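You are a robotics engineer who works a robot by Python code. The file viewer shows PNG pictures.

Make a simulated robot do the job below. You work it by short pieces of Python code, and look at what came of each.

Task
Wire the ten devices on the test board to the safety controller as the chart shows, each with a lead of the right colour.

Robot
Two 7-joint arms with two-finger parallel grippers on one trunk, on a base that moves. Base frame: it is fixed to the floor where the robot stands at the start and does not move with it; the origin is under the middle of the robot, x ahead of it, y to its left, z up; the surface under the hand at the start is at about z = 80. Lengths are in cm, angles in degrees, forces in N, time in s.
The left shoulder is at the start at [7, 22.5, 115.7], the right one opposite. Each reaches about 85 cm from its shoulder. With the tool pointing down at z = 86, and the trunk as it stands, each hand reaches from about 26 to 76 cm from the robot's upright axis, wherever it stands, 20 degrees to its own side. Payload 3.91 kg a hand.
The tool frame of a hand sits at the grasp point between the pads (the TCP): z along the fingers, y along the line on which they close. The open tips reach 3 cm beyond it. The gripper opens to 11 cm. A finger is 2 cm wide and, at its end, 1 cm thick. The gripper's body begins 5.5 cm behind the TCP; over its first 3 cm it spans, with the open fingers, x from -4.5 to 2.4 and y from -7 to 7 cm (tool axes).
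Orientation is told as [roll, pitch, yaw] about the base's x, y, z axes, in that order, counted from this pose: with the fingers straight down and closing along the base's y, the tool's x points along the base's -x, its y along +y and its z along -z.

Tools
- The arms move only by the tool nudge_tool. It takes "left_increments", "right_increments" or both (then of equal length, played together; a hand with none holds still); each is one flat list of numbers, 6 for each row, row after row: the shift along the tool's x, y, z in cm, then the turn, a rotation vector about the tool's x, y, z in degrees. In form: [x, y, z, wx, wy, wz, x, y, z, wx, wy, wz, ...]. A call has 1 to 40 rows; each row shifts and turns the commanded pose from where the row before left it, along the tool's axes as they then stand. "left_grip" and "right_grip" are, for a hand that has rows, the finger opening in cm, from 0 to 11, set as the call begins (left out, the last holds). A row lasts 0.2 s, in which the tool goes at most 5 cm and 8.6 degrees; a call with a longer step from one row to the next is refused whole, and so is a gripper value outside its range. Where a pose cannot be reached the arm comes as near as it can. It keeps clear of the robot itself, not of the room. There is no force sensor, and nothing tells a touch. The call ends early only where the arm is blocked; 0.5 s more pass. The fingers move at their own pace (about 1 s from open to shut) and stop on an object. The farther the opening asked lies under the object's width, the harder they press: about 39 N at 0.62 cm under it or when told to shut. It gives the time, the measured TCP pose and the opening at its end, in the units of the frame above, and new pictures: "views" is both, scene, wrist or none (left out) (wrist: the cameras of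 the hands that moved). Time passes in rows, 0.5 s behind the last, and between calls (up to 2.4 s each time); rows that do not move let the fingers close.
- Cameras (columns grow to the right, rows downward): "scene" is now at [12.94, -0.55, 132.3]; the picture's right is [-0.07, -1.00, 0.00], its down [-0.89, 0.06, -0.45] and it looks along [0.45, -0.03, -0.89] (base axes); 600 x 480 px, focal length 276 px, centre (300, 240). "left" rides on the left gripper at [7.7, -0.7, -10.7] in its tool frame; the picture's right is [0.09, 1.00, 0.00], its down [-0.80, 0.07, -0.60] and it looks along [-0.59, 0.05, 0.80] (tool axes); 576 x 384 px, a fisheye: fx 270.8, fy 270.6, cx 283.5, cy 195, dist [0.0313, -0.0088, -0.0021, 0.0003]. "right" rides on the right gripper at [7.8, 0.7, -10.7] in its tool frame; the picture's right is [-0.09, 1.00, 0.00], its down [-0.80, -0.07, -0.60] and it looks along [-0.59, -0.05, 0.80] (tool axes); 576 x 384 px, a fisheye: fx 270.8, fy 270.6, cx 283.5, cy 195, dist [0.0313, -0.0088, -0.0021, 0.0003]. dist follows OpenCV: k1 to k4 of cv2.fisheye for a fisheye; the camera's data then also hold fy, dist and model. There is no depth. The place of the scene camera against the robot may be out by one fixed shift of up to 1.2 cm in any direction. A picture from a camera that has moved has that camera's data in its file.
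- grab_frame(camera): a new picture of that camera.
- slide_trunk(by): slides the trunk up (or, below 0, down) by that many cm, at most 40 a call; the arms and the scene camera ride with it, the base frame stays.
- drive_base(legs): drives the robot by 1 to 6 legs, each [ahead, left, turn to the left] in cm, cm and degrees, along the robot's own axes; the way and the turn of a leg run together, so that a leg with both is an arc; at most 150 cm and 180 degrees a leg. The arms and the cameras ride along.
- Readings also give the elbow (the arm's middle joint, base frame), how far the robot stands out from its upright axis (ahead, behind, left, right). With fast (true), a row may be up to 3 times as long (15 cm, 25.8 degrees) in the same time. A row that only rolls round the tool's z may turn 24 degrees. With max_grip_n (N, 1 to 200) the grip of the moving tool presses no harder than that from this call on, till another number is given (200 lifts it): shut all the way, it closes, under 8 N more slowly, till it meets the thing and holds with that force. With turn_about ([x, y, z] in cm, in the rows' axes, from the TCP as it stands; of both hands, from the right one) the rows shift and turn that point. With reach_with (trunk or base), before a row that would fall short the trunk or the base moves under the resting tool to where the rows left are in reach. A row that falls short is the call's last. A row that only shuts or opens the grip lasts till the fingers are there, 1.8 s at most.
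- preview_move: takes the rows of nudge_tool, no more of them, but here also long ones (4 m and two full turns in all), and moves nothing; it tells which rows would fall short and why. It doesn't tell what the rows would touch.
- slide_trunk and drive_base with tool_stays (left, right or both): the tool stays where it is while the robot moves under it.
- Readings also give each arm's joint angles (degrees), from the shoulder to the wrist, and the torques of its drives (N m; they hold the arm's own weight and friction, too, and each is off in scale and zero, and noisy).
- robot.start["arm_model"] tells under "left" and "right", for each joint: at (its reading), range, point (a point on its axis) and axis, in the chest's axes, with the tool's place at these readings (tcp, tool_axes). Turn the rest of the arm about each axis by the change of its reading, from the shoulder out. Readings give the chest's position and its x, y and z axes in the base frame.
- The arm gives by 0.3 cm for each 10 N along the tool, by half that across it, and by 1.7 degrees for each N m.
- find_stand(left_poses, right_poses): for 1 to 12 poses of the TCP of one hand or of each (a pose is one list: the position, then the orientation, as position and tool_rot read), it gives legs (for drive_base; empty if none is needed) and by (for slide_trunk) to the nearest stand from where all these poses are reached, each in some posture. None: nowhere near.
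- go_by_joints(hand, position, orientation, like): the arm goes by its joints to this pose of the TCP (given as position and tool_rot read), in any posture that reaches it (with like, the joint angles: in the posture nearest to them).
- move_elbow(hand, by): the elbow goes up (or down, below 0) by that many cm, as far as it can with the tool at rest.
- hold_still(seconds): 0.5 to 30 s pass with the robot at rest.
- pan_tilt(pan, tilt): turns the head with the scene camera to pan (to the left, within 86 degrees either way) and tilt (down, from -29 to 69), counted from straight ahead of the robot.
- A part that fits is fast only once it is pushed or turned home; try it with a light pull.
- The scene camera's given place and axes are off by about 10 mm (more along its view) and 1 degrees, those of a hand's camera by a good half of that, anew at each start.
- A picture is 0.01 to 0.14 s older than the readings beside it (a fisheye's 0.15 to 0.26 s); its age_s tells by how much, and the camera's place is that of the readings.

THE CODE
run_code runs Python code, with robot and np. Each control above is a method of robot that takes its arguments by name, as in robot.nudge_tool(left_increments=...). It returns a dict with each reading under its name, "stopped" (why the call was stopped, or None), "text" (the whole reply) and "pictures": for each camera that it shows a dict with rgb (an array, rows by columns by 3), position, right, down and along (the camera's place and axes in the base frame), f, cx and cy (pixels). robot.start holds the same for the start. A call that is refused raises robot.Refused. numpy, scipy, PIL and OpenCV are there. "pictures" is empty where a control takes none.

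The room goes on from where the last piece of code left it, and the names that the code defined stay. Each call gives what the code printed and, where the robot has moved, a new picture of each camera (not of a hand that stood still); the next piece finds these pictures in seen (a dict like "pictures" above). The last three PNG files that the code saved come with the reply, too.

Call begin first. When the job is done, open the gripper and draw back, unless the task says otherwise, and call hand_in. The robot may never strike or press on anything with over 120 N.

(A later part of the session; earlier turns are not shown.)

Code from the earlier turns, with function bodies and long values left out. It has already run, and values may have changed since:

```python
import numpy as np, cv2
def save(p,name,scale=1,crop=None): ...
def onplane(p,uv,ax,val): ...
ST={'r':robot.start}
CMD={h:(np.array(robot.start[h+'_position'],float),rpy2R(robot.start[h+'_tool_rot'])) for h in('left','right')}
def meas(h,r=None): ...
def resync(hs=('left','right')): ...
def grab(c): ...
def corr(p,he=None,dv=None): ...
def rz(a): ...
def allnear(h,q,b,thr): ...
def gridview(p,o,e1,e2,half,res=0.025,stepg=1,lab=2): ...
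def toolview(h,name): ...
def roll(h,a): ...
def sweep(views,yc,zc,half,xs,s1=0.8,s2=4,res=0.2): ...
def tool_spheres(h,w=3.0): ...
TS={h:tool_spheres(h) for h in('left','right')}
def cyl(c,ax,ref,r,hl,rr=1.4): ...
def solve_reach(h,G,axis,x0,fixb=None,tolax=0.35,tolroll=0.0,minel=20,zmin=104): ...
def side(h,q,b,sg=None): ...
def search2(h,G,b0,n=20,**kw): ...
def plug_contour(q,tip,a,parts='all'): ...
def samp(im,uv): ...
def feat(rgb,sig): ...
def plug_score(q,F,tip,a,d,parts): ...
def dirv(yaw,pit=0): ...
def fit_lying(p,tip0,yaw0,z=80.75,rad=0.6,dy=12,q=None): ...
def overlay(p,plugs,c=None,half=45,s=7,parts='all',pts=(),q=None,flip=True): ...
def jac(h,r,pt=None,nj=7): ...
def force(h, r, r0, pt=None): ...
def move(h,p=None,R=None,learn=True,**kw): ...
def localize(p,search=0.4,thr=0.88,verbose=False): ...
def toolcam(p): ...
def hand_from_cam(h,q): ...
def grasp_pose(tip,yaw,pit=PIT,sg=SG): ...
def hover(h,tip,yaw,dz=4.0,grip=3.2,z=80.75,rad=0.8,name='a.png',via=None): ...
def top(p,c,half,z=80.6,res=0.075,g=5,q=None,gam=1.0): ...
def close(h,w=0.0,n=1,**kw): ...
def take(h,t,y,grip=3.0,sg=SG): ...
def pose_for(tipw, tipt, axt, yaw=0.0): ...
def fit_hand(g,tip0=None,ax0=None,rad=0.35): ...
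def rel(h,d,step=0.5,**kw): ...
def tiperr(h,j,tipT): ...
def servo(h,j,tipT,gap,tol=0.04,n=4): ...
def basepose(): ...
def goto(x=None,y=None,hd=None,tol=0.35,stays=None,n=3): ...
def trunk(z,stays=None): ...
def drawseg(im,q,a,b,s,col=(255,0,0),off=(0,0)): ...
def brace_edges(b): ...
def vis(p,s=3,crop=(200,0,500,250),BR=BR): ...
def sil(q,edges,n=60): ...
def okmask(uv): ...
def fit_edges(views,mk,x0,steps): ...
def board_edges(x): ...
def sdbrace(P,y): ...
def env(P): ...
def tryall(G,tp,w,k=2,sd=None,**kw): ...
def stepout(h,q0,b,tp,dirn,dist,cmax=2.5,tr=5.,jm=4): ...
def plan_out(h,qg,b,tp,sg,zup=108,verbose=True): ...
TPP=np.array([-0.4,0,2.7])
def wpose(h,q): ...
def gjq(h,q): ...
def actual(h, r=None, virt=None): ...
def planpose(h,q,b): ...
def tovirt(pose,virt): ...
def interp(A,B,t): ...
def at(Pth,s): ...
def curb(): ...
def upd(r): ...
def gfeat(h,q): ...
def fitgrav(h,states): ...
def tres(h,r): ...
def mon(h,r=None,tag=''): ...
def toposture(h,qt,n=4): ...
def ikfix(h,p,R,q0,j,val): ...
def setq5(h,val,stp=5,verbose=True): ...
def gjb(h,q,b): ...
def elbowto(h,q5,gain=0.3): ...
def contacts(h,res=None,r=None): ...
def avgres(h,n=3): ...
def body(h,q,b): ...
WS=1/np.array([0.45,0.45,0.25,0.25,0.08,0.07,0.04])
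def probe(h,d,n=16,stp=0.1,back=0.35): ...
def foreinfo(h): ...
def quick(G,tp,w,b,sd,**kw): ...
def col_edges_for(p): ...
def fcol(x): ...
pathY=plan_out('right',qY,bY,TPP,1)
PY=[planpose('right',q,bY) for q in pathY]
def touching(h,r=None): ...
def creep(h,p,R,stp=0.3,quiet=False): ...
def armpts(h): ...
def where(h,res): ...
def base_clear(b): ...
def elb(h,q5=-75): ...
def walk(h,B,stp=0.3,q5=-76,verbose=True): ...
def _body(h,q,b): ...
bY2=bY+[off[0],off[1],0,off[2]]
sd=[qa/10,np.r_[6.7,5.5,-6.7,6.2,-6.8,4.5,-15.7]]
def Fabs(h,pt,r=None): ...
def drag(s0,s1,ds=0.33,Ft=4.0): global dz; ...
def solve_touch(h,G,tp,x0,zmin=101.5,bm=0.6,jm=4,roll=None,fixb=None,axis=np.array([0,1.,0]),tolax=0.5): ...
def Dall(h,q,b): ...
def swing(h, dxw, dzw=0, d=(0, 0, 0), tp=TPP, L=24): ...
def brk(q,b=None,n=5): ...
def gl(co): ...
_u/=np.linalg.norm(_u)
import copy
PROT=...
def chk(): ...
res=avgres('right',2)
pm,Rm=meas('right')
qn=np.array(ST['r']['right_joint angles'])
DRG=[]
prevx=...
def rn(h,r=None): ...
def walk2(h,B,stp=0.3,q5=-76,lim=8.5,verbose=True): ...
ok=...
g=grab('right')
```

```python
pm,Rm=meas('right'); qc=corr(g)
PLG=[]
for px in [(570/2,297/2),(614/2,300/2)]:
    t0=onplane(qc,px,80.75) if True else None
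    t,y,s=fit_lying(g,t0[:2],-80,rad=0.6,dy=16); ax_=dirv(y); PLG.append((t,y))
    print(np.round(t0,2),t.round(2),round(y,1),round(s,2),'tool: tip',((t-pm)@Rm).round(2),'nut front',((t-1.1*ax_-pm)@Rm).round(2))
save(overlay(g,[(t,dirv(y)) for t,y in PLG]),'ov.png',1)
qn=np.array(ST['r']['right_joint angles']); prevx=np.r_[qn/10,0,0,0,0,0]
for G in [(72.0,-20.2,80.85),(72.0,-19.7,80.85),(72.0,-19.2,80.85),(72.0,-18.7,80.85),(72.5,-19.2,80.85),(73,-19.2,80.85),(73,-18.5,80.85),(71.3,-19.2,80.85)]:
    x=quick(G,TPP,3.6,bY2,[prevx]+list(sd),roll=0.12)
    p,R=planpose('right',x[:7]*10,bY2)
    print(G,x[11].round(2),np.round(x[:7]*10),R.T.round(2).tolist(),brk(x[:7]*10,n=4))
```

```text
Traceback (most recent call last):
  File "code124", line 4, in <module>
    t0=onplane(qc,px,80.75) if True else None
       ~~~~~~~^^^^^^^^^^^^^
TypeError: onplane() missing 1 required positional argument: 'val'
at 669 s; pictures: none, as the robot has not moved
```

```python
pm,Rm=meas('right'); qc=corr(g)
PLG=[]
for px in [(570/2,297/2),(614/2,300/2)]:
    t0=onplane(qc,np.array(px),2,80.75)
    t,y,s=fit_lying(g,t0[:2],-80,rad=0.6,dy=16); ax_=dirv(y); PLG.append((t,y))
    print(np.round(t0,2),t.round(2),round(y,1),round(s,2),'tool: tip',((t-pm)@Rm).round(2),'nut front',((t-1.1*ax_-pm)@Rm).round(2))
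save(overlay(g,[(t,dirv(y)) for t,y in PLG],flip=False),'ov.png',1)
qn=np.array(ST['r']['right_joint angles']); prevx=np.r_[qn/10,0,0,0,0,0]
for G in [(72.0,-20.2,80.85),(72.0,-19.7,80.85),(72.0,-19.2,80.85),(72.0,-18.7,80.85),(72.5,-19.2,80.85),(73,-19.2,80.85),(73,-18.5,80.85),(71.3,-19.2,80.85)]:
    x=quick(G,TPP,3.6,bY2,[prevx]+list(sd),roll=0.12)
    p,R=planpose('right',x[:7]*10,bY2)
    print(G,x[11].round(2),np.round(x[:7]*10),R.T.round(2).tolist(),brk(x[:7]*10,n=4))
```

```text
[ 71.55 -20.85  80.75] [ 71.62 -20.78  80.75] -71.9 0.42 tool: tip [-0.13 -0.56  3.64] nut front [ 0.49 -0.73  4.53]
[ 72.87 -20.94  80.75] [ 72.94 -20.98  80.75] -84.3 0.4 tool: tip [-0.27  0.71  3.25] nut front [0.38 0.77 4.13]
(72.0, -20.2, 80.85) 0.29 [  62.   54.  -55.   72.  -73.   38. -147.] [[0.01, 0.5, 0.86], [0.98, 0.18, -0.11], [-0.22, 0.84, -0.49]] [('wall-j5', -0.01), ('braceR-fore', 0.29), ('braceR-j5', 0.29), ('braceR-j6', 0.29)]
(72.0, -19.7, 80.85) 0.2 [  60.   53.  -53.   71.  -73.   38. -148.] [[0.01, 0.47, 0.88], [0.98, 0.19, -0.11], [-0.22, 0.86, -0.46]] [('wall-j5', -0.1), ('board-fore', 0.2), ('braceR-fore', 0.2), ('braceR-j5', 0.2)]
(72.0, -19.2, 80.85) 0.1 [  59.   53.  -51.   70.  -72.   39. -149.] [[0.01, 0.44, 0.9], [0.97, 0.2, -0.11], [-0.22, 0.88, -0.42]] [('wall-j5', -0.2), ('board-fore', 0.1), ('braceR-j5', 0.1), ('braceR-j6', 0.1)]
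(72.0, -18.7, 80.85) -0.01 [  57.   52.  -49.   69.  -72.   41. -150.] [[0.01, 0.39, 0.92], [0.97, 0.2, -0.1], [-0.23, 0.9, -0.38]] [('wall-j5', -0.31), ('board-fore', -0.01), ('braceR-j5', -0.01), ('braceR-j6', -0.01)]
(72.5, -19.2, 80.85) 0.13 [  57.   52.  -48.   71.  -73.   37. -148.] [[0.02, 0.44, 0.9], [0.98, 0.17, -0.11], [-0.2, 0.88, -0.43]] [('wall-j5', -0.17), ('board-fore', 0.13), ('braceR-j5', 0.13), ('braceR-j6', 0.13)]
(73, -19.2, 80.85) 0.12 [  55.   52.  -45.   71.  -73.   34. -149.] [[-0.0, 0.45, 0.89], [0.99, 0.15, -0.08], [-0.17, 0.88, -0.44]] [('wall-j5', -0.05), ('board-fore', 0.12), ('wall-body', 0.12), ('braceR-j5', 0.12)]
(73, -18.5, 80.85) -0.01 [  54.   50.  -44.   69.  -72.   37. -151.] [[-0.0, 0.38, 0.92], [0.98, 0.17, -0.07], [-0.18, 0.91, -0.38]] [('wall-j5', -0.28), ('board-fore', -0.01), ('wall-body', -0.01), ('braceR-j5', -0.01)]
(71.3, -19.2, 80.85) -0.0 [  59.   52.  -51.   70.  -74.   40. -151.] [[-0.0, 0.43, 0.9], [0.97, 0.23, -0.11], [-0.25, 0.87, -0.41]] [('wall-j5', -0.3), ('board-fore', -0.0), ('braceR-fore', -0.0), ('braceR-j6', -0.0)]
at 669 s; pictures: ov.png
```

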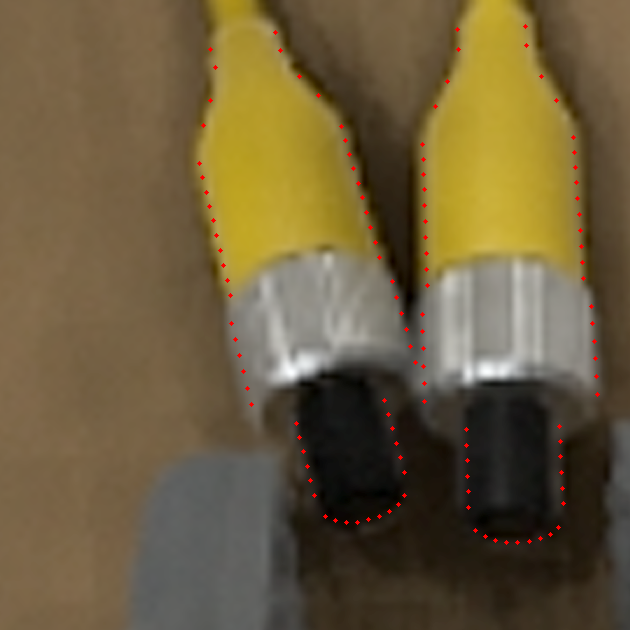

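```python
close('right',4.1,n=3)
x=quick((72.15,-20.4,80.9),TPP,4.1,bY2,[prevx]+list(sd),roll=0.1); W1=planpose('right',x[:7]*10,bY2)
x=quick((72.1,-19.4,80.9),TPP,4.1,bY2,[x]+list(sd),roll=0.1); W2=planpose('right',x[:7]*10,bY2); print(x[11],x[:7]*10)
ok=walk2('right',W1,q5=-74.5)
if ok: ok=walk2('right',W2,q5=-74.5,lim=10)
g=grab('right'); save(g['rgb'][60:260,180:420],'r_now.png',4); print(contacts('right'))
pm,Rm=meas('right')
for t,y in PLG:
    t,y,s=fit_lying(g,t[:2],y,rad=0.6,dy=8); ax_=dirv(y); print(t.round(2),round(y,1),round(s,2),'tool: nut front',((t-1.1*ax_-pm)@Rm).round(2))
```

```text
0.15550584656694447 [  58.87   52.9   -50.8    70.88  -72.7    38.33 -148.59]
[ 72.08 -20.41  80.97] 2.1 2.1 w4.12 [  62   54  -53   73  -74   36 -147] res [-0.3 -0.1 -0.2  0.1 -0.   0.1  0.1] [('wall-j5', -0.04), ('wall-j6', 0.36), ('braceR-fore', 0.41)]
[ 72.06 -19.44  80.97] 3.5 3.5 w4.12 [  58   52  -49   71  -74   37 -149] res [-0.7 -0.9 -0.3 -0.3  0.1 -0.1 -0.1] [('wall-j5', -0.19), ('braceR-j6', 0.12), ('braceR-j5', 0.21)]
['board-fore d0.30 F1.5 chi11', 'wall-j5 d-0.19 F0.8 chi12', 'table-tip d0.17 F0.4 chi11', 'braceR-j6 d0.12 F0.3 chi12']
[ 71.43 -20.36  80.75] -71.6 0.39 tool: nut front [-0.54 -0.91  3.12]
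[ 72.75 -20.88  80.75] -85.5 0.4 tool: nut front [-0.75  0.55  2.37]
at 681 s; pictures: scene, right, r_now.png
```

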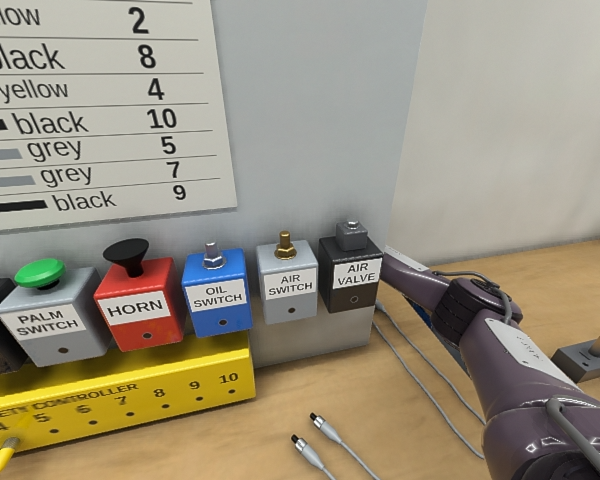

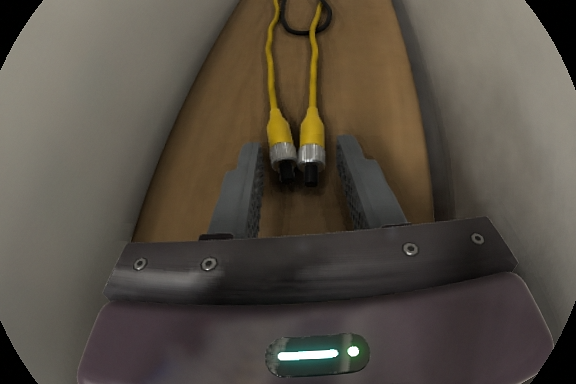

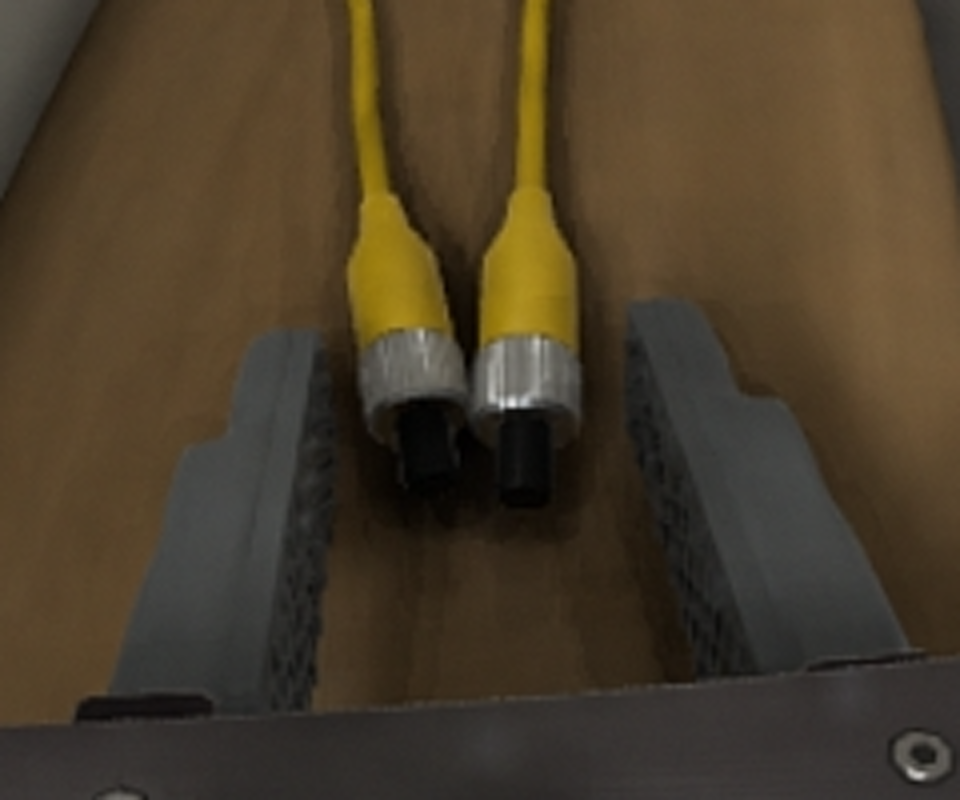

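```python
x=quick((72.0,-18.8,80.85),TPP,4.1,bY2,[x]+list(sd),roll=0.1); W3=planpose('right',x[:7]*10,bY2); print(x[11],x[:7]*10)
ok=walk2('right',W3,stp=0.25,q5=-74,lim=10)
g=grab('right'); save(g['rgb'][60:260,180:420],'r_now.png',4); print(contacts('right'))
pm,Rm=meas('right')
for t,y in PLG:
    t,y,s=fit_lying(g,t[:2],y,rad=0.4,dy=8); ax_=dirv(y); print(t.round(2),round(y,1),round(s,2),'tool: nut front',((t-1.1*ax_-pm)@Rm).round(2))
```

```text
0.01060426712424736 [  57.26   51.85  -49.59   69.62  -72.02   40.34 -150.36]
[ 71.91 -19.16  81.01] 7.2 8.4 w4.12 [  57   52  -48   71  -73   38 -149] res [-2.6 -0.5 -1.   0.5 -0.3 -0.1  0. ] [('braceR-j6', -0.11), ('wall-j5', -0.05), ('braceR-j5', -0.05)]
[ 71.79 -18.67  81.39] 20.8 4.2 w4.12 [  56   52  -47   71  -73   38 -149] res [-1.1 -0.2 -0.3 -0.5 -0.1  0.  -0.1] [('wall-j5', -0.06), ('braceR-j5', -0.06), ('braceR-j6', -0.02)]
[ 71.72 -18.56  81.58] 10.3 10.3 w4.12 [  56   52  -46   71  -73   39 -150] res [-0.9 -3.4 -1.4  0.8 -0.1  0.1 -0. ] [('wall-j5', -0.1), ('braceR-j5', -0.03), ('board-fore', 0.02)]
CONTACT ['board-fore d0.02 F10.8 chi21', 'wall-j5 d-0.10 F-9.5 chi83', 'table-tip d0.78 F0.6 chi102', 'braceR-j5 d-0.03 F9.2 chi52']
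['board-fore d0.02 F10.8 chi21', 'wall-j5 d-0.10 F-9.5 chi83', 'table-tip d0.78 F0.6 chi102', 'braceR-j5 d-0.03 F9.2 chi52']
[ 71.61 -20.89  80.75] -71.4 0.4 tool: nut front [-1.67 -0.64  1.97]
[ 72.83 -20.87  80.75] -85.1 0.39 tool: nut front [-1.64  0.82  1.7 ]
at 687 s; pictures: scene, right, r_now.png
```

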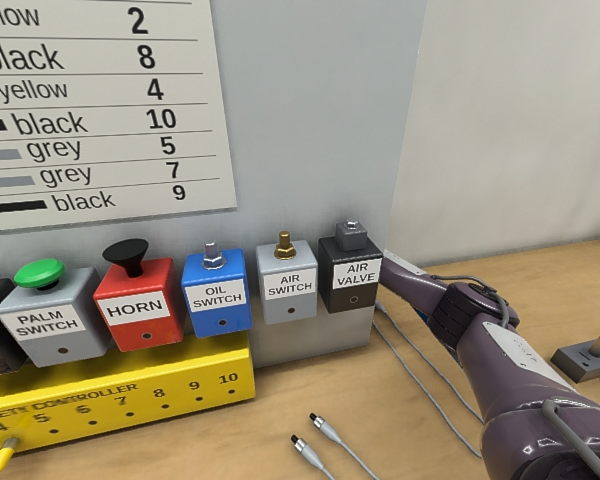

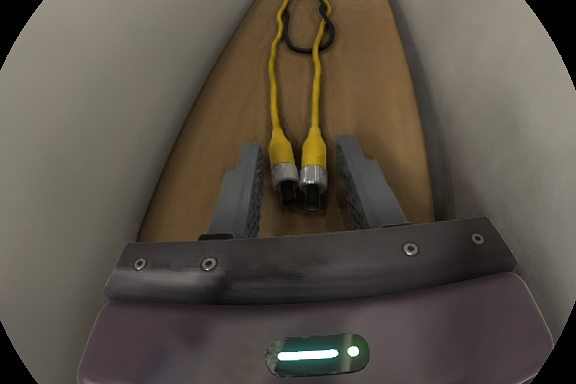

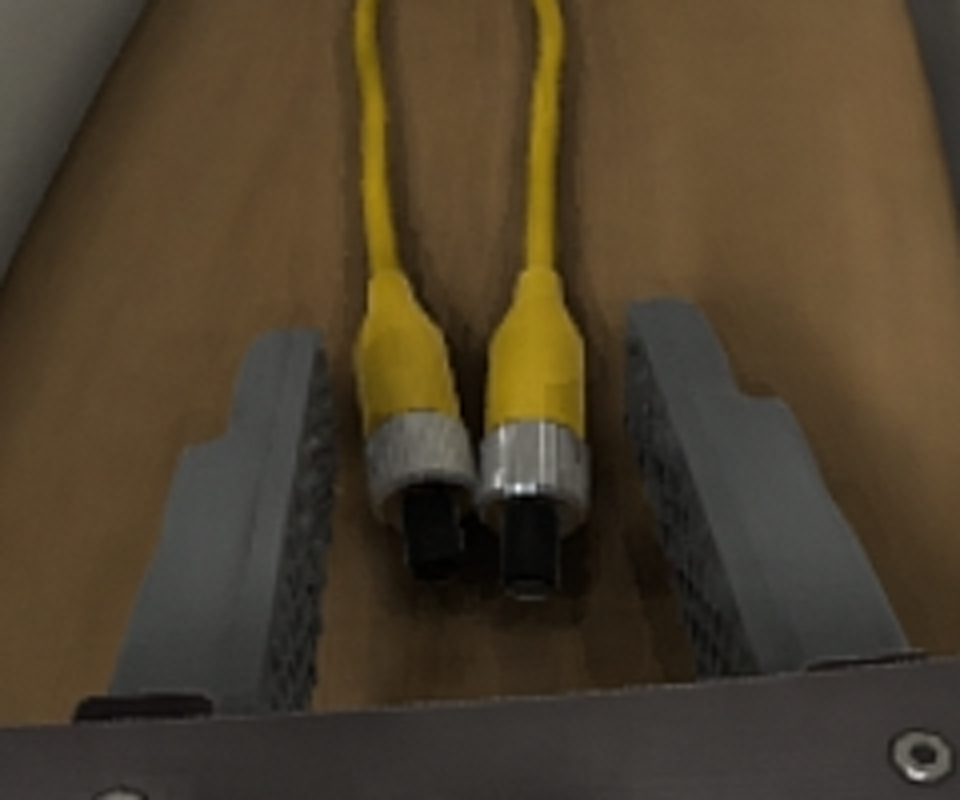

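```python
resync(['right'])
ok=walk2('right',(W2[0]+[-0.05,0.0,0.3],W2[1]),stp=0.3,q5=-74,lim=11)
if ok: ok=walk2('right',(W2[0]+[-0.03,0.2,-0.1],W2[1]),stp=0.25,q5=-74,lim=10)
g=grab('right'); save(g['rgb'][60:260,180:420],'r_now.png',4); print(contacts('right'))
pm,Rm=meas('right')
for t,y in PLG:
    t,y,s=fit_lying(g,t[:2],y,rad=0.3,dy=8); ax_=dirv(y); print(t.round(2),round(y,1),round(s,2),'tool: nut front',((t-1.1*ax_-pm)@Rm).round(2))
```

```text
[ 71.85 -18.53  81.26] 11.2 8.5 w4.12 [  57   52  -48   71  -73   39 -149] res [-0.2 -3.1 -1.1  0.3 -0.1  0.1 -0. ] [('wall-j5', -0.13), ('braceR-j5', -0.11), ('braceR-fore', -0.09)]
[ 71.9  -18.78  81.1 ] 6.3 6.3 w4.12 [  57   52  -48   72  -72   38 -148] res [-0.8 -0.7  0.1  1.4 -0.   0.1  0. ] [('braceR-j5', -0.13), ('braceR-j6', -0.02), ('wall-j5', -0.01)]
[ 72.11 -19.32  81.06] 2.3 2.3 w4.12 [  58   52  -49   71  -73   38 -148] res [-0.3  0.1 -0.3 -0.2 -0.   0.1 -0.1] [('wall-j5', -0.27), ('wall-j6', 0.19), ('braceR-j6', 0.22)]
[ 71.98 -19.26  80.92] 5.5 10.2 w4.05 [  58   52  -49   71  -73   38 -149] res [-1.3 -0.2 -0.6 -1.1 -0.1 -0.6  0. ] [('wall-j5', -0.18), ('braceR-j6', 0.08), ('braceR-j5', 0.14)]
CONTACT ['board-fore d0.25 F-1.8 chi102', 'wall-j5 d-0.18 F5.4 chi96', 'table-tip d0.11 F2.5 chi27', 'braceR-j6 d0.08 F1.8 chi99']
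['board-fore d0.25 F-1.8 chi102', 'wall-j5 d-0.18 F5.4 chi96', 'table-tip d0.11 F2.5 chi27', 'braceR-j6 d0.08 F1.8 chi99']
[ 71.63 -20.81  80.75] -71.4 0.39 tool: nut front [-0.77 -0.76  2.49]
[ 72.81 -21.03  80.75] -86.0 0.42 tool: nut front [-0.84  0.62  2.02]
at 692 s; pictures: scene, right, r_now.png
```

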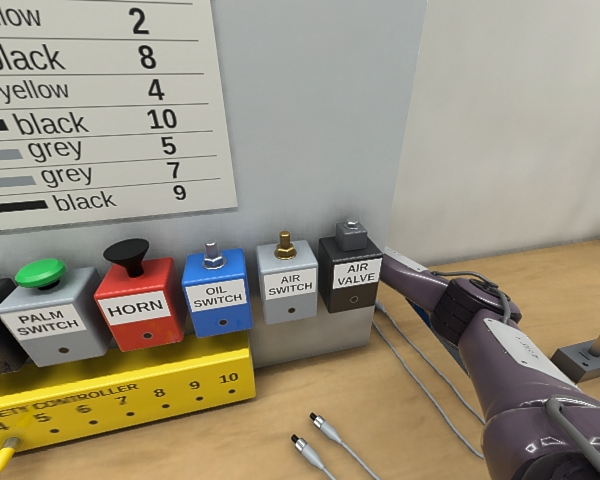

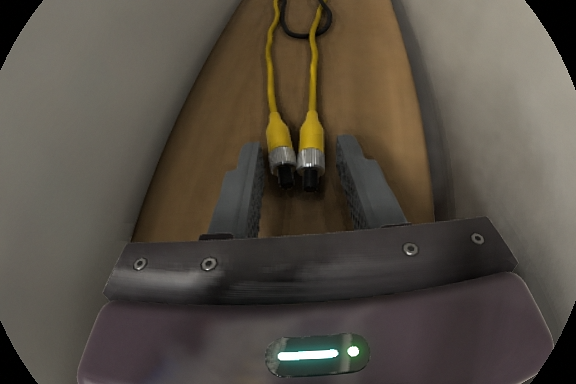

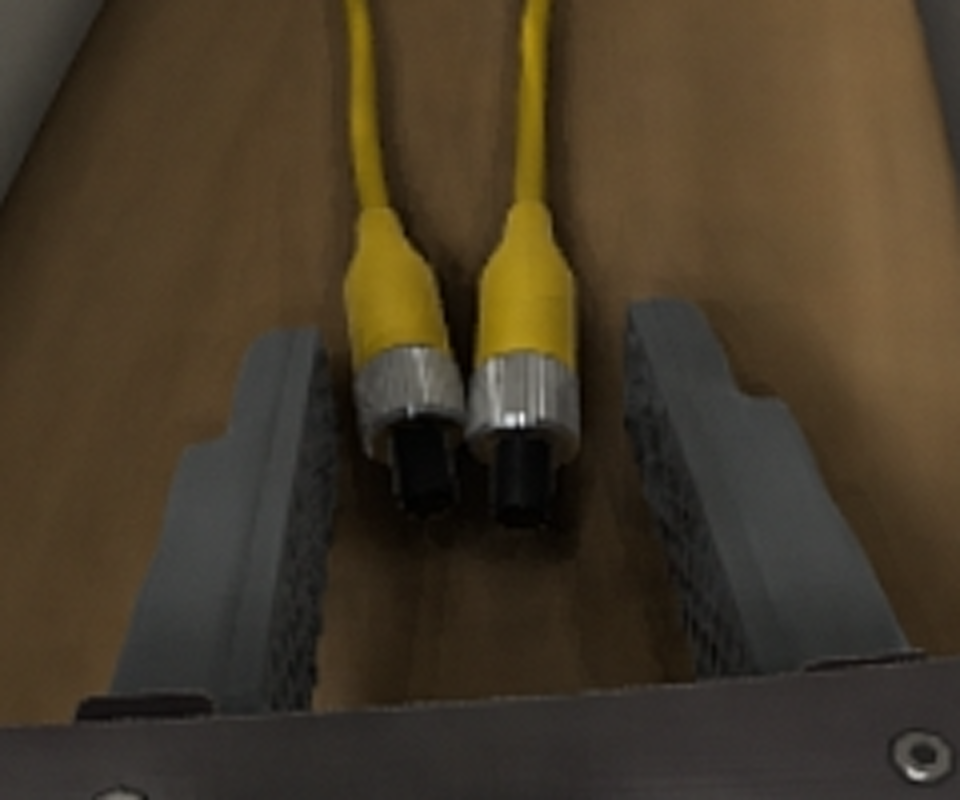

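```python
r=close('right',0,n=1,max_grip_n=8); print(r['right_width']); r=close('right',0,n=3); print(r['right_width']); mon('right')
g=grab('right'); save(g['rgb'][60:260,180:420],'r_now.png',4)
```

```text
2.87
2.87
 [  58   52  -49   72  -73   37 -148] res [-1.7 -0.2 -1.2 -0.3 -0.5 -0.3  0. ] [('braceR-j5', -0.04), ('board-fore', -0.01), ('braceR-fore', 0.01)]
at 698 s; pictures: scene, right, r_now.png
```

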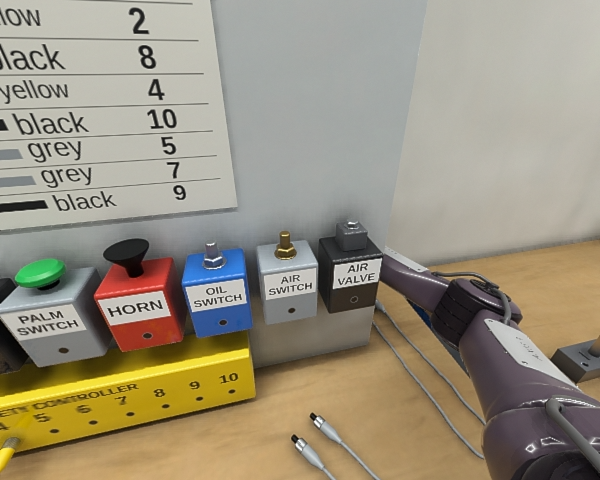

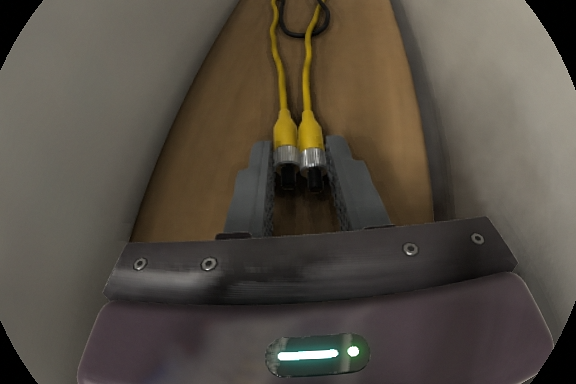

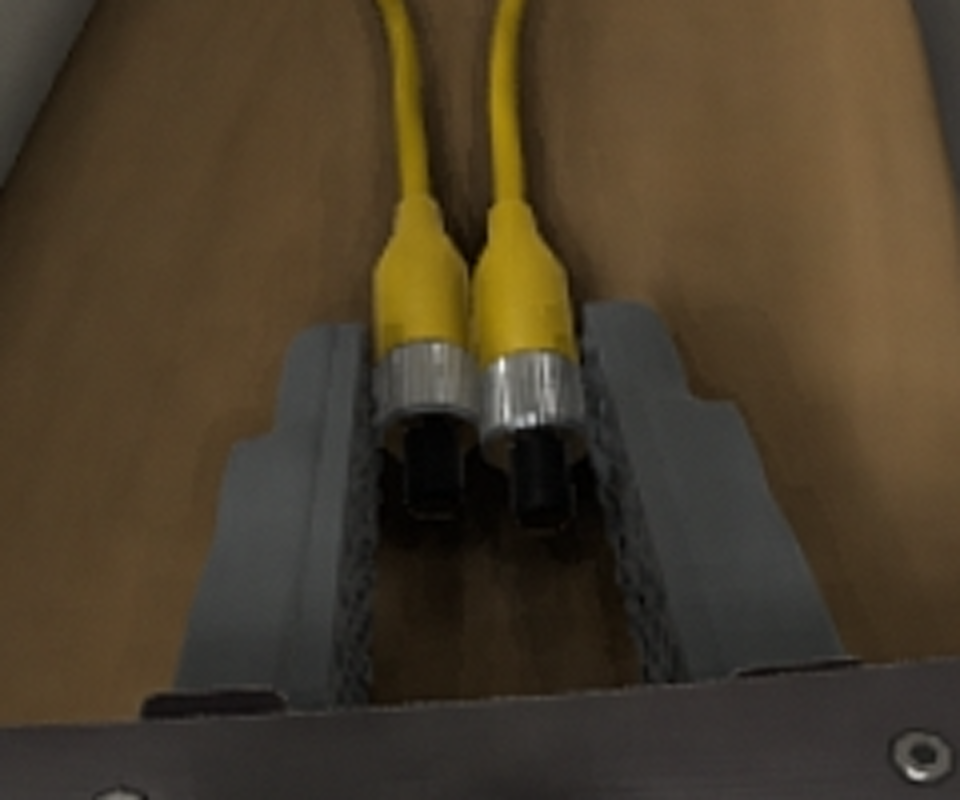

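```python
TS['right']=tool_spheres('right',2.9)
prevx=np.r_[np.array(ST['r']['right_joint angles'])/10,0,0,0,0,0]; DRG=[]
for G in [(72.2,-20.2,81.2),(72.4,-21.7,81.4),(72.5,-23.2,81.6),(72.5,-24.7,81.8),(72.5,-26,82.0),(72.5,-27,82.1)]:
    x=quick(G,TPP,2.9,bY2,[prevx],roll=0.1); prevx=x; DRG.append(planpose('right',x[:7]*10,bY2)+(x[:7]*10,)); print(G,x[11].round(2),np.round(x[:7]*10),DRG[-1][1][:,2].round(2))
resync(['right']); ims=[]
for k in range(3):
    ok=walk2('right',DRG[k][:2],stp=0.35,q5=-75.5,lim=10)
    g=grab('right'); ims.append(cv2.resize(g['rgb'][0:260,180:420],None,fx=2.5,fy=2.5))
    if not ok or abs(ST['r']['right_width']-2.87)>0.25: break
save(np.hstack(ims),'r_now.png')
```

```text
(72.2, -20.2, 81.2) 0.35 [  61.   54.  -53.   72.  -74.   36. -147.] [-0.2   0.85 -0.49]
(72.4, -21.7, 81.4) 0.59 [  65.   56.  -56.   74.  -75.   34. -145.] [-0.18  0.8  -0.57]
(72.5, -23.2, 81.6) 0.72 [  70.   59.  -61.   76.  -75.   33. -142.] [-0.16  0.76 -0.63]
(72.5, -24.7, 81.8) 0.76 [  78.   60.  -72.   77.  -75.   33. -141.] [-0.16  0.7  -0.7 ]
(72.5, -26, 82.0) 0.7 [  86.   61.  -81.   78.  -75.   35. -141.] [-0.16  0.66 -0.74]
(72.5, -27, 82.1) 0.63 [  92.   61.  -88.   78.  -75.   36. -141.] [-0.17  0.62 -0.76]
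[ 72.02 -19.56  80.81] 2.0 7.0 w2.87 [  57   52  -46   70  -76   35 -150] res [ 0.2 -1.1 -0.4 -1.3 -0.1  0.2 -0.1] [('wall-j5', -0.32), ('braceR-j6', 0.17), ('board-fore', 0.18)]
[ 71.81 -19.89  80.92] 17.3 17.3 w2.87 [  58   51  -47   70  -77   34 -150] res [ 5.5  0.4  2.5 -1.6  0.2 -0.   0. ] [('wall-j5', -0.17), ('braceR-j6', 0.07), ('board-fore', 0.08)]
CONTACT ['board-fore d0.08 F-8.7 chi243', 'wall-j5 d-0.17 F22.9 chi170', 'table-tip d0.17 F-2.5 chi225', 'braceR-j6 d0.07 F-10.6 chi130']
at 703 s; pictures: scene, right, r_now.png
```

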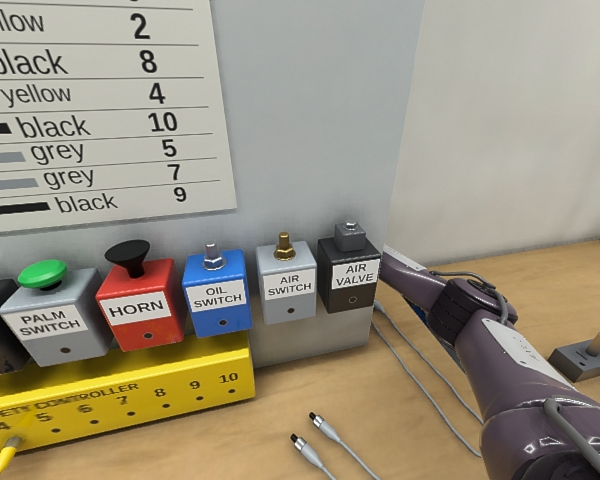

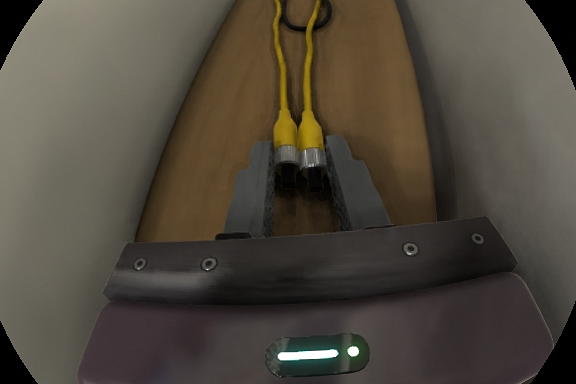

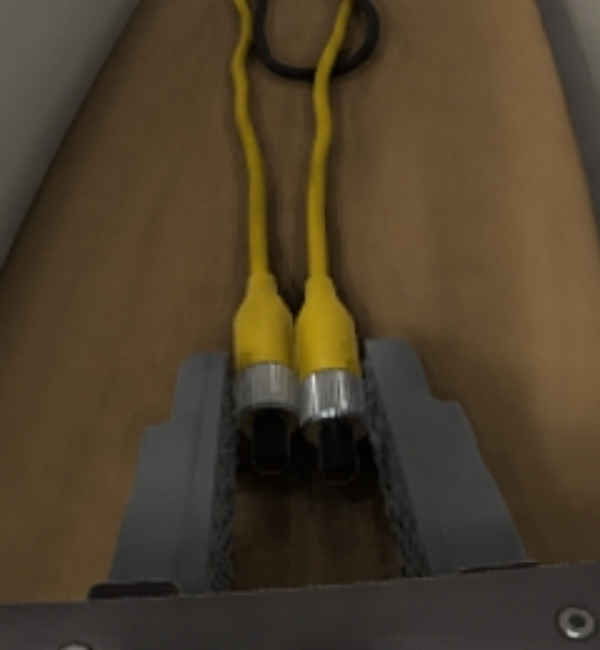

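```python
resync(['right'])
move('right',*swing('right',-0.15,0.15,d=(0.05,-0.1,0.1)),learn=False,quiet=True); mon('right',tag='%.1f'%rn('right'))
pm,Rm=meas('right'); print(pm+Rm@TPP)
if rn('right')<12:
    ims=[]
    for k in range(3):
        ok=walk2('right',DRG[k][:2],stp=0.35,q5=DRG[k][2][4]-0.3,lim=10)
        g=grab('right'); ims.append(cv2.resize(g['rgb'][0:260,180:420],None,fx=2.5,fy=2.5))
        if not ok or abs(ST['r']['right_width']-2.87)>0.25: break
    save(np.hstack(ims),'r_now.png')
```

```text
5.1 [  59   53  -49   71  -75   35 -148] res [ 1.5  0.2  0.9 -0.2  0.1  0.   0. ] [('wall-j5', -0.16), ('board-fore', 0.14), ('braceR-j6', 0.28)]
[ 72.14 -19.72  80.96]
[ 72.54 -20.09  81.2 ] 3.0 3.0 w2.87 [  63   54  -54   72  -73   37 -147] res [ 0.5 -0.7  0.3 -0.  -0.1 -0.   0.1] [('wall-j5', -0.17), ('wall-j6', 0.09), ('wall-body', 0.23)]
[ 72.57 -21.51  81.5 ] 1.4 3.3 w2.87 [  66   56  -56   74  -75   33 -145] res [ 0.3 -0.5 -0.3 -0.4 -0.1 -0.   0. ] [('wall-j5', 0.18), ('wall-body', 0.41), ('wall-j6', 0.47)]
[ 72.8  -22.99  81.65] 2.8 2.5 w2.87 [  70   58  -62   76  -74   33 -142] res [ 0.6 -0.6 -0.2 -0.3 -0.  -0.  -0. ] [('wall-body', 0.45), ('wall-j5', 0.7), ('wall-j6', 0.75)]
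at 719 s; pictures: scene, right, r_now.png
```

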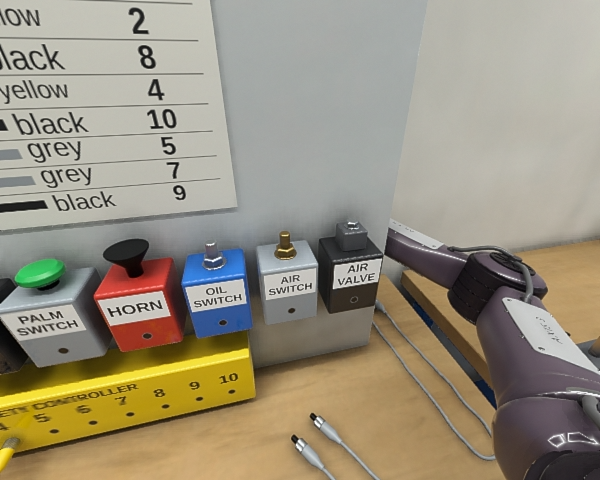

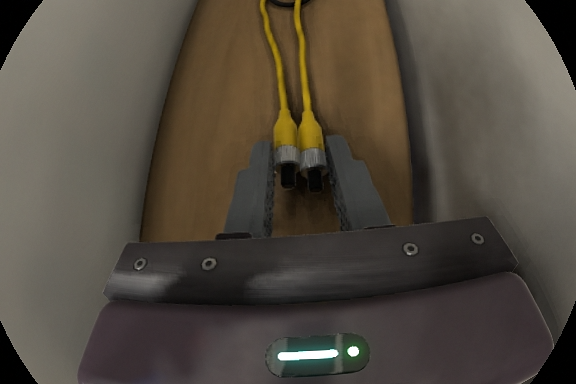

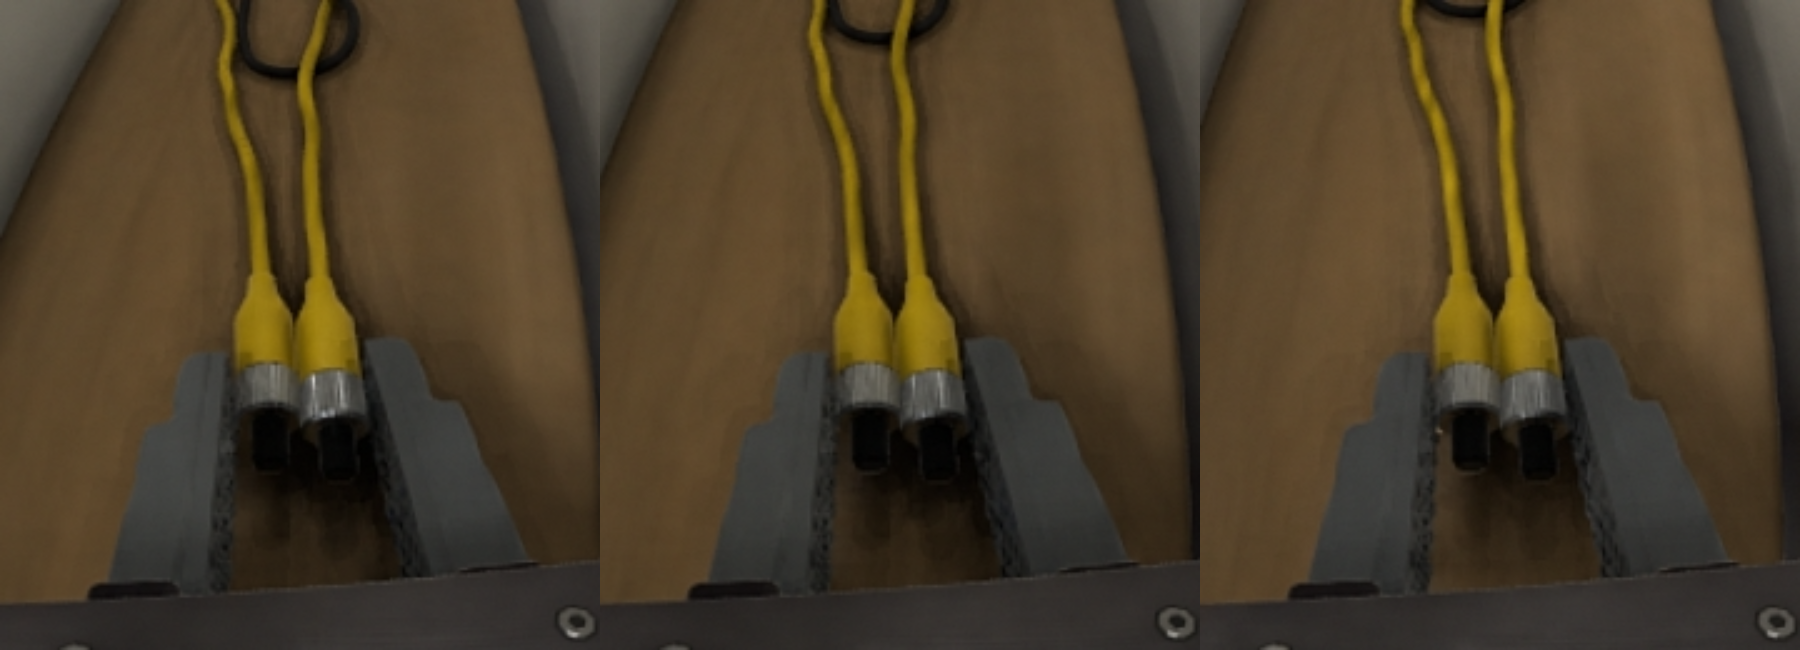

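```python
ims=[]
for k in range(3,6):
    ok=walk2('right',(DRG[k][0]+[-0.2,0,0],DRG[k][1]),stp=0.45,q5=DRG[k][2][4]-0.5,lim=10)
    g=grab('right'); ims.append(cv2.resize(g['rgb'][0:260,180:420],None,fx=2.5,fy=2.5))
    if not ok or abs(ST['r']['right_width']-2.87)>0.25: break
save(np.hstack(ims),'r_now.png')
for s_ in range(len(PY)): print(s_,(PY[s_][0]+PY[s_][1]@TPP).round(1),PY[s_][1][:,2].round(2),PY[s_][1][:,1].round(2),pathY[s_].round(),brk(pathY[s_],n=2))
```

```text
[ 72.75 -24.55  81.75] 3.3 2.9 w2.87 [  78   60  -70   78  -75   33 -140] res [ 0.5 -0.4 -0.2 -0.3 -0.1 -0.1 -0. ] [('wall-body', 0.57), ('board-fore', 0.83), ('braceR-j5', 0.89)]
[ 72.63 -25.9   82.11] 3.8 3.8 w2.87 [  83   60  -76   78  -77   33 -141] res [ 0.3  0.5 -0.1 -0.3 -0.2 -0.1  0. ] [('wall-body', 0.62), ('braceR-flange', 0.82), ('board-fore', 0.89)]
[ 72.56 -26.97  82.14] 5.0 5.0 w2.87 [  89   60  -84   77  -76   34 -142] res [-0.1 -0.1 -0.5 -0.7 -0.2 -0.2 -0. ] [('wall-body', 0.61), ('braceR-flange', 0.65), ('braceR-box', 0.75)]
0 [ 71.2 -19.4  80.8] [-0.25  0.88 -0.41] [ 0.96  0.28 -0.01] [  58.   51.  -50.   69.  -74.   40. -157.] [('wall-j5', -0.42), ('braceR-fore', -0.26)]
1 [ 71.5 -20.4  82.3] [-0.23  0.85 -0.48] [0.96 0.27 0.03] [  60.   54.  -50.   73.  -76.   36. -156.] [('wall-j5', 0.13), ('board-fore', 0.14)]
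2 [ 71.9 -21.4  83.6] [-0.19  0.83 -0.53] [0.96 0.26 0.06] [  62.   55.  -49.   75.  -77.   34. -155.] [('board-fore', 0.51), ('braceR-j6', 0.61)]
3 [ 72.  -21.9  85.3] [-0.18  0.82 -0.54] [0.97 0.25 0.07] [  63.   56.  -48.   77.  -78.   33. -153.] [('board-fore', 0.71), ('wall-body', 0.9)]
4 [ 71.7 -22.   88.8] [-0.17  0.84 -0.51] [0.96 0.25 0.09] [  65.   58.  -46.   79.  -79.   35. -152.] [('board-fore', 1.03), ('wall-body', 1.19)]
5 [ 71.4 -22.1  92.3] [-0.17  0.86 -0.47] [0.96 0.26 0.11] [  67.   58.  -44.   80.  -80.   37. -150.] [('board-fore', 1.32), ('wall-body', 1.49)]
6 [ 71.2 -22.3  95.8] [-0.17  0.89 -0.43] [0.96 0.25 0.14] [  69.   60.  -42.   81.  -80.   39. -149.] [('board-fore', 1.62), ('wall-body', 1.8)]
7 [ 70.8 -22.2  99.3] [-0.17  0.92 -0.36] [0.96 0.25 0.16] [  68.   60.  -39.   82.  -79.   42. -146.] [('board-fore', 1.95), ('wall-body', 2.11)]
8 [ 70.8 -22.1 101.2] [-0.17  0.93 -0.33] [0.96 0.24 0.18] [  69.   60.  -37.   82.  -78.   43. -145.] [('board-fore', 2.02), ('wall-body', 2.19)]
9 [ 71.  -22.1 102.8] [-0.15  0.94 -0.31] [0.95 0.22 0.2 ] [  69.   60.  -36.   82.  -78.   43. -144.] [('board-fore', 2.09), ('wall-body', 2.19)]
10 [ 71.2 -22.1 104.4] [-0.14  0.95 -0.29] [0.95 0.21 0.22] [  70.   60.  -35.   82.  -77.   43. -143.] [('wall-body', 2.19), ('board-fore', 2.21)]
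11 [ 71.4 -22.3 106.1] [-0.12  0.95 -0.27] [0.95 0.19 0.24] [  71.   60.  -34.   83.  -76.   43. -141.] [('wall-body', 2.19), ('board-fore', 2.33)]
12 [ 71.6 -22.4 107.7] [-0.1   0.96 -0.25] [0.95 0.17 0.26] [  71.   60.  -33.   83.  -75.   43. -140.] [('wall-body', 2.19), ('board-fore', 2.48)]
13 [ 71.8 -22.7 109.3] [-0.09  0.97 -0.23] [0.95 0.15 0.27] [  72.   60.  -32.   83.  -74.   42. -139.] [('wall-body', 2.19), ('board-fore', 2.68)]
14 [ 72.6 -25.2 112.7] [-0.02  0.98 -0.2 ] [0.94 0.08 0.32] [  74.   63.  -30.   82.  -74.   42. -138.] [('wall-body', 2.19), ('braceR-body', 2.33)]
15 [ 73.2 -27.7 114.4] [ 0.04  0.98 -0.18] [0.94 0.02 0.33] [  75.   66.  -28.   82.  -74.   42. -137.] [('wall-body', 2.19), ('braceR-body', 2.41)]
16 [ 73.7 -30.2 116. ] [ 0.1   0.98 -0.16] [ 0.94 -0.04  0.34] [  75.   68.  -27.   81.  -74.   42. -136.] [('wall-body', 2.19), ('braceR-body', 2.78)]
17 [ 74.3 -32.7 117.6] [ 0.16  0.98 -0.14] [ 0.93 -0.1   0.35] [  76.   71.  -25.   80.  -73.   42. -135.] [('wall-body', 2.19), ('braceR-body', 3.35)]
18 [ 74.9 -35.2 119. ] [ 0.22  0.97 -0.12] [ 0.92 -0.16  0.35] [  76.   73.  -24.   79.  -73.   41. -134.] [('wall-body', 2.19), ('wall-finger', 3.72)]
19 [ 75.5 -37.7 120.2] [ 0.28  0.96 -0.1 ] [ 0.91 -0.23  0.34] [  76.   75.  -23.   78.  -72.   41. -133.] [('wall-body', 2.19), ('wall-tip', 3.18)]
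20 [ 75.8 -40.2 121.6] [ 0.33  0.94 -0.08] [ 0.89 -0.29  0.34] [  77.   77.  -22.   77.  -72.   41. -132.] [('wall-body', 2.5), ('wall-tip', 2.96)]
21 [ 75.8 -42.7 123.2] [ 0.38  0.92 -0.05] [ 0.87 -0.35  0.34] [  77.   79.  -21.   76.  -71.   40. -131.] [('wall-tip', 2.95), ('wall-body', 3.0)]
22 [ 75.9 -45.2 124.6] [ 0.43  0.9  -0.02] [ 0.85 -0.4   0.34] [  78.   81.  -20.   75.  -71.   40. -130.] [('wall-tip', 2.94), ('wall-finger', 3.45)]
23 [ 76.  -47.7 125.8] [0.48 0.88 0.01] [ 0.83 -0.46  0.33] [  78.   83.  -19.   74.  -70.   39. -129.] [('wall-tip', 2.93), ('wall-finger', 3.57)]
24 [ 76.  -50.2 126.9] [0.53 0.85 0.04] [ 0.8  -0.51  0.32] [  78.   85.  -19.   72.  -69.   38. -128.] [('wall-tip', 2.91), ('wall-finger', 3.68)]
25 [ 76.1 -52.7 127.8] [0.58 0.81 0.06] [ 0.77 -0.57  0.3 ] [  79.   86.  -18.   71.  -69.   38. -127.] [('wall-tip', 2.9), ('wall-finger', 3.78)]
at 729 s; pictures: scene, right, r_now.png
```

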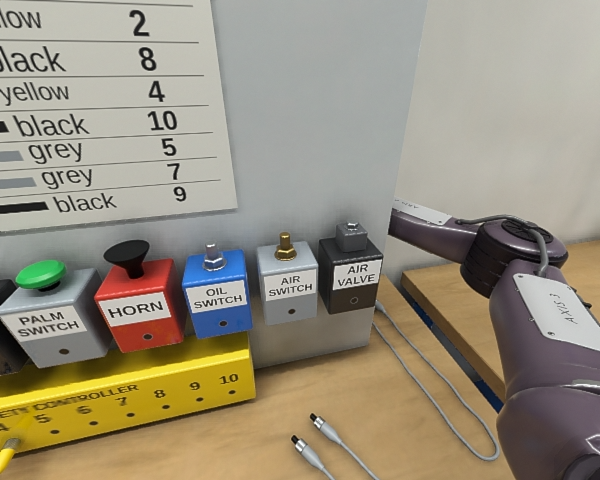

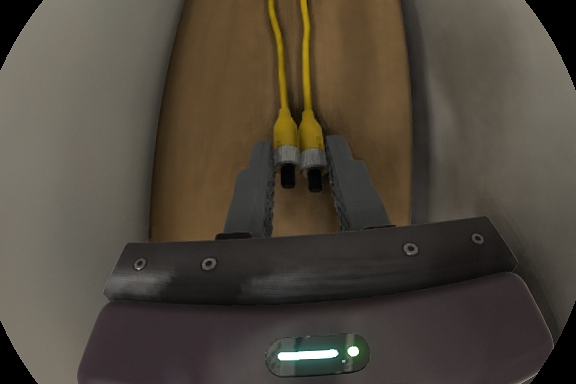

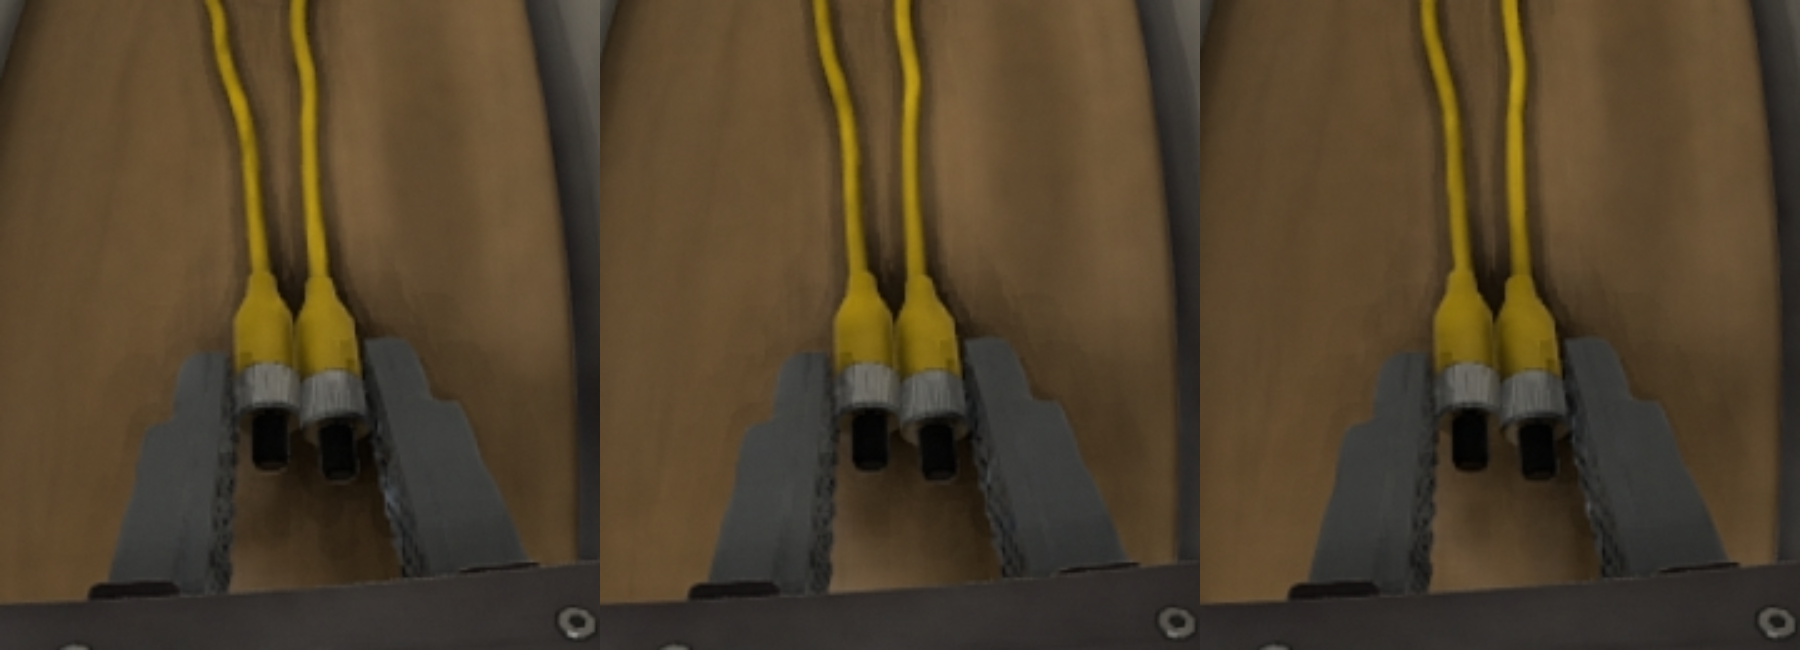

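```python
print(ST['r']['trunk travel left (down, up)'])
prevx=np.r_[np.array(ST['r']['right_joint angles'])/10,0,0,0,0,0]
x=quick((72.4,-27,81.5),TPP,3.6,bY2,[prevx],roll=0.08); Q1=planpose('right',x[:7]*10,bY2); print(x[11],x[:7]*10)
ok=walk2('right',(Q1[0]+[-0.1,0,0],Q1[1]),stp=0.4,q5=x[4]*10-0.5,lim=10)
if ok:
    close('right',3.7,n=4)
g=grab('right'); save(g['rgb'][0:260,180:420],'r_now.png',3); mon('right')
```

```text
[-53.2, 40.8]
0.5597960233563162 [  91.37   60.22  -88.63   76.9   -75.     36.61 -144.44]
[ 72.66 -26.94  81.53] 3.1 3.1 w2.87 [  93   60  -90   77  -74   37 -143] res [-1.  -0.7 -0.2  0.1 -0.  -0.1  0. ] [('wall-body', 0.32), ('wall-j6', 0.52), ('board-fore', 0.64)]
 [  93   60  -90   78  -74   37 -143] res [ 0.3 -0.3 -0.1  0.1 -0.   0.1 -0. ] [('wall-body', 0.49), ('board-fore', 0.5), ('braceR-flange', 0.67)]
at 734 s; pictures: scene, right, r_now.png
```

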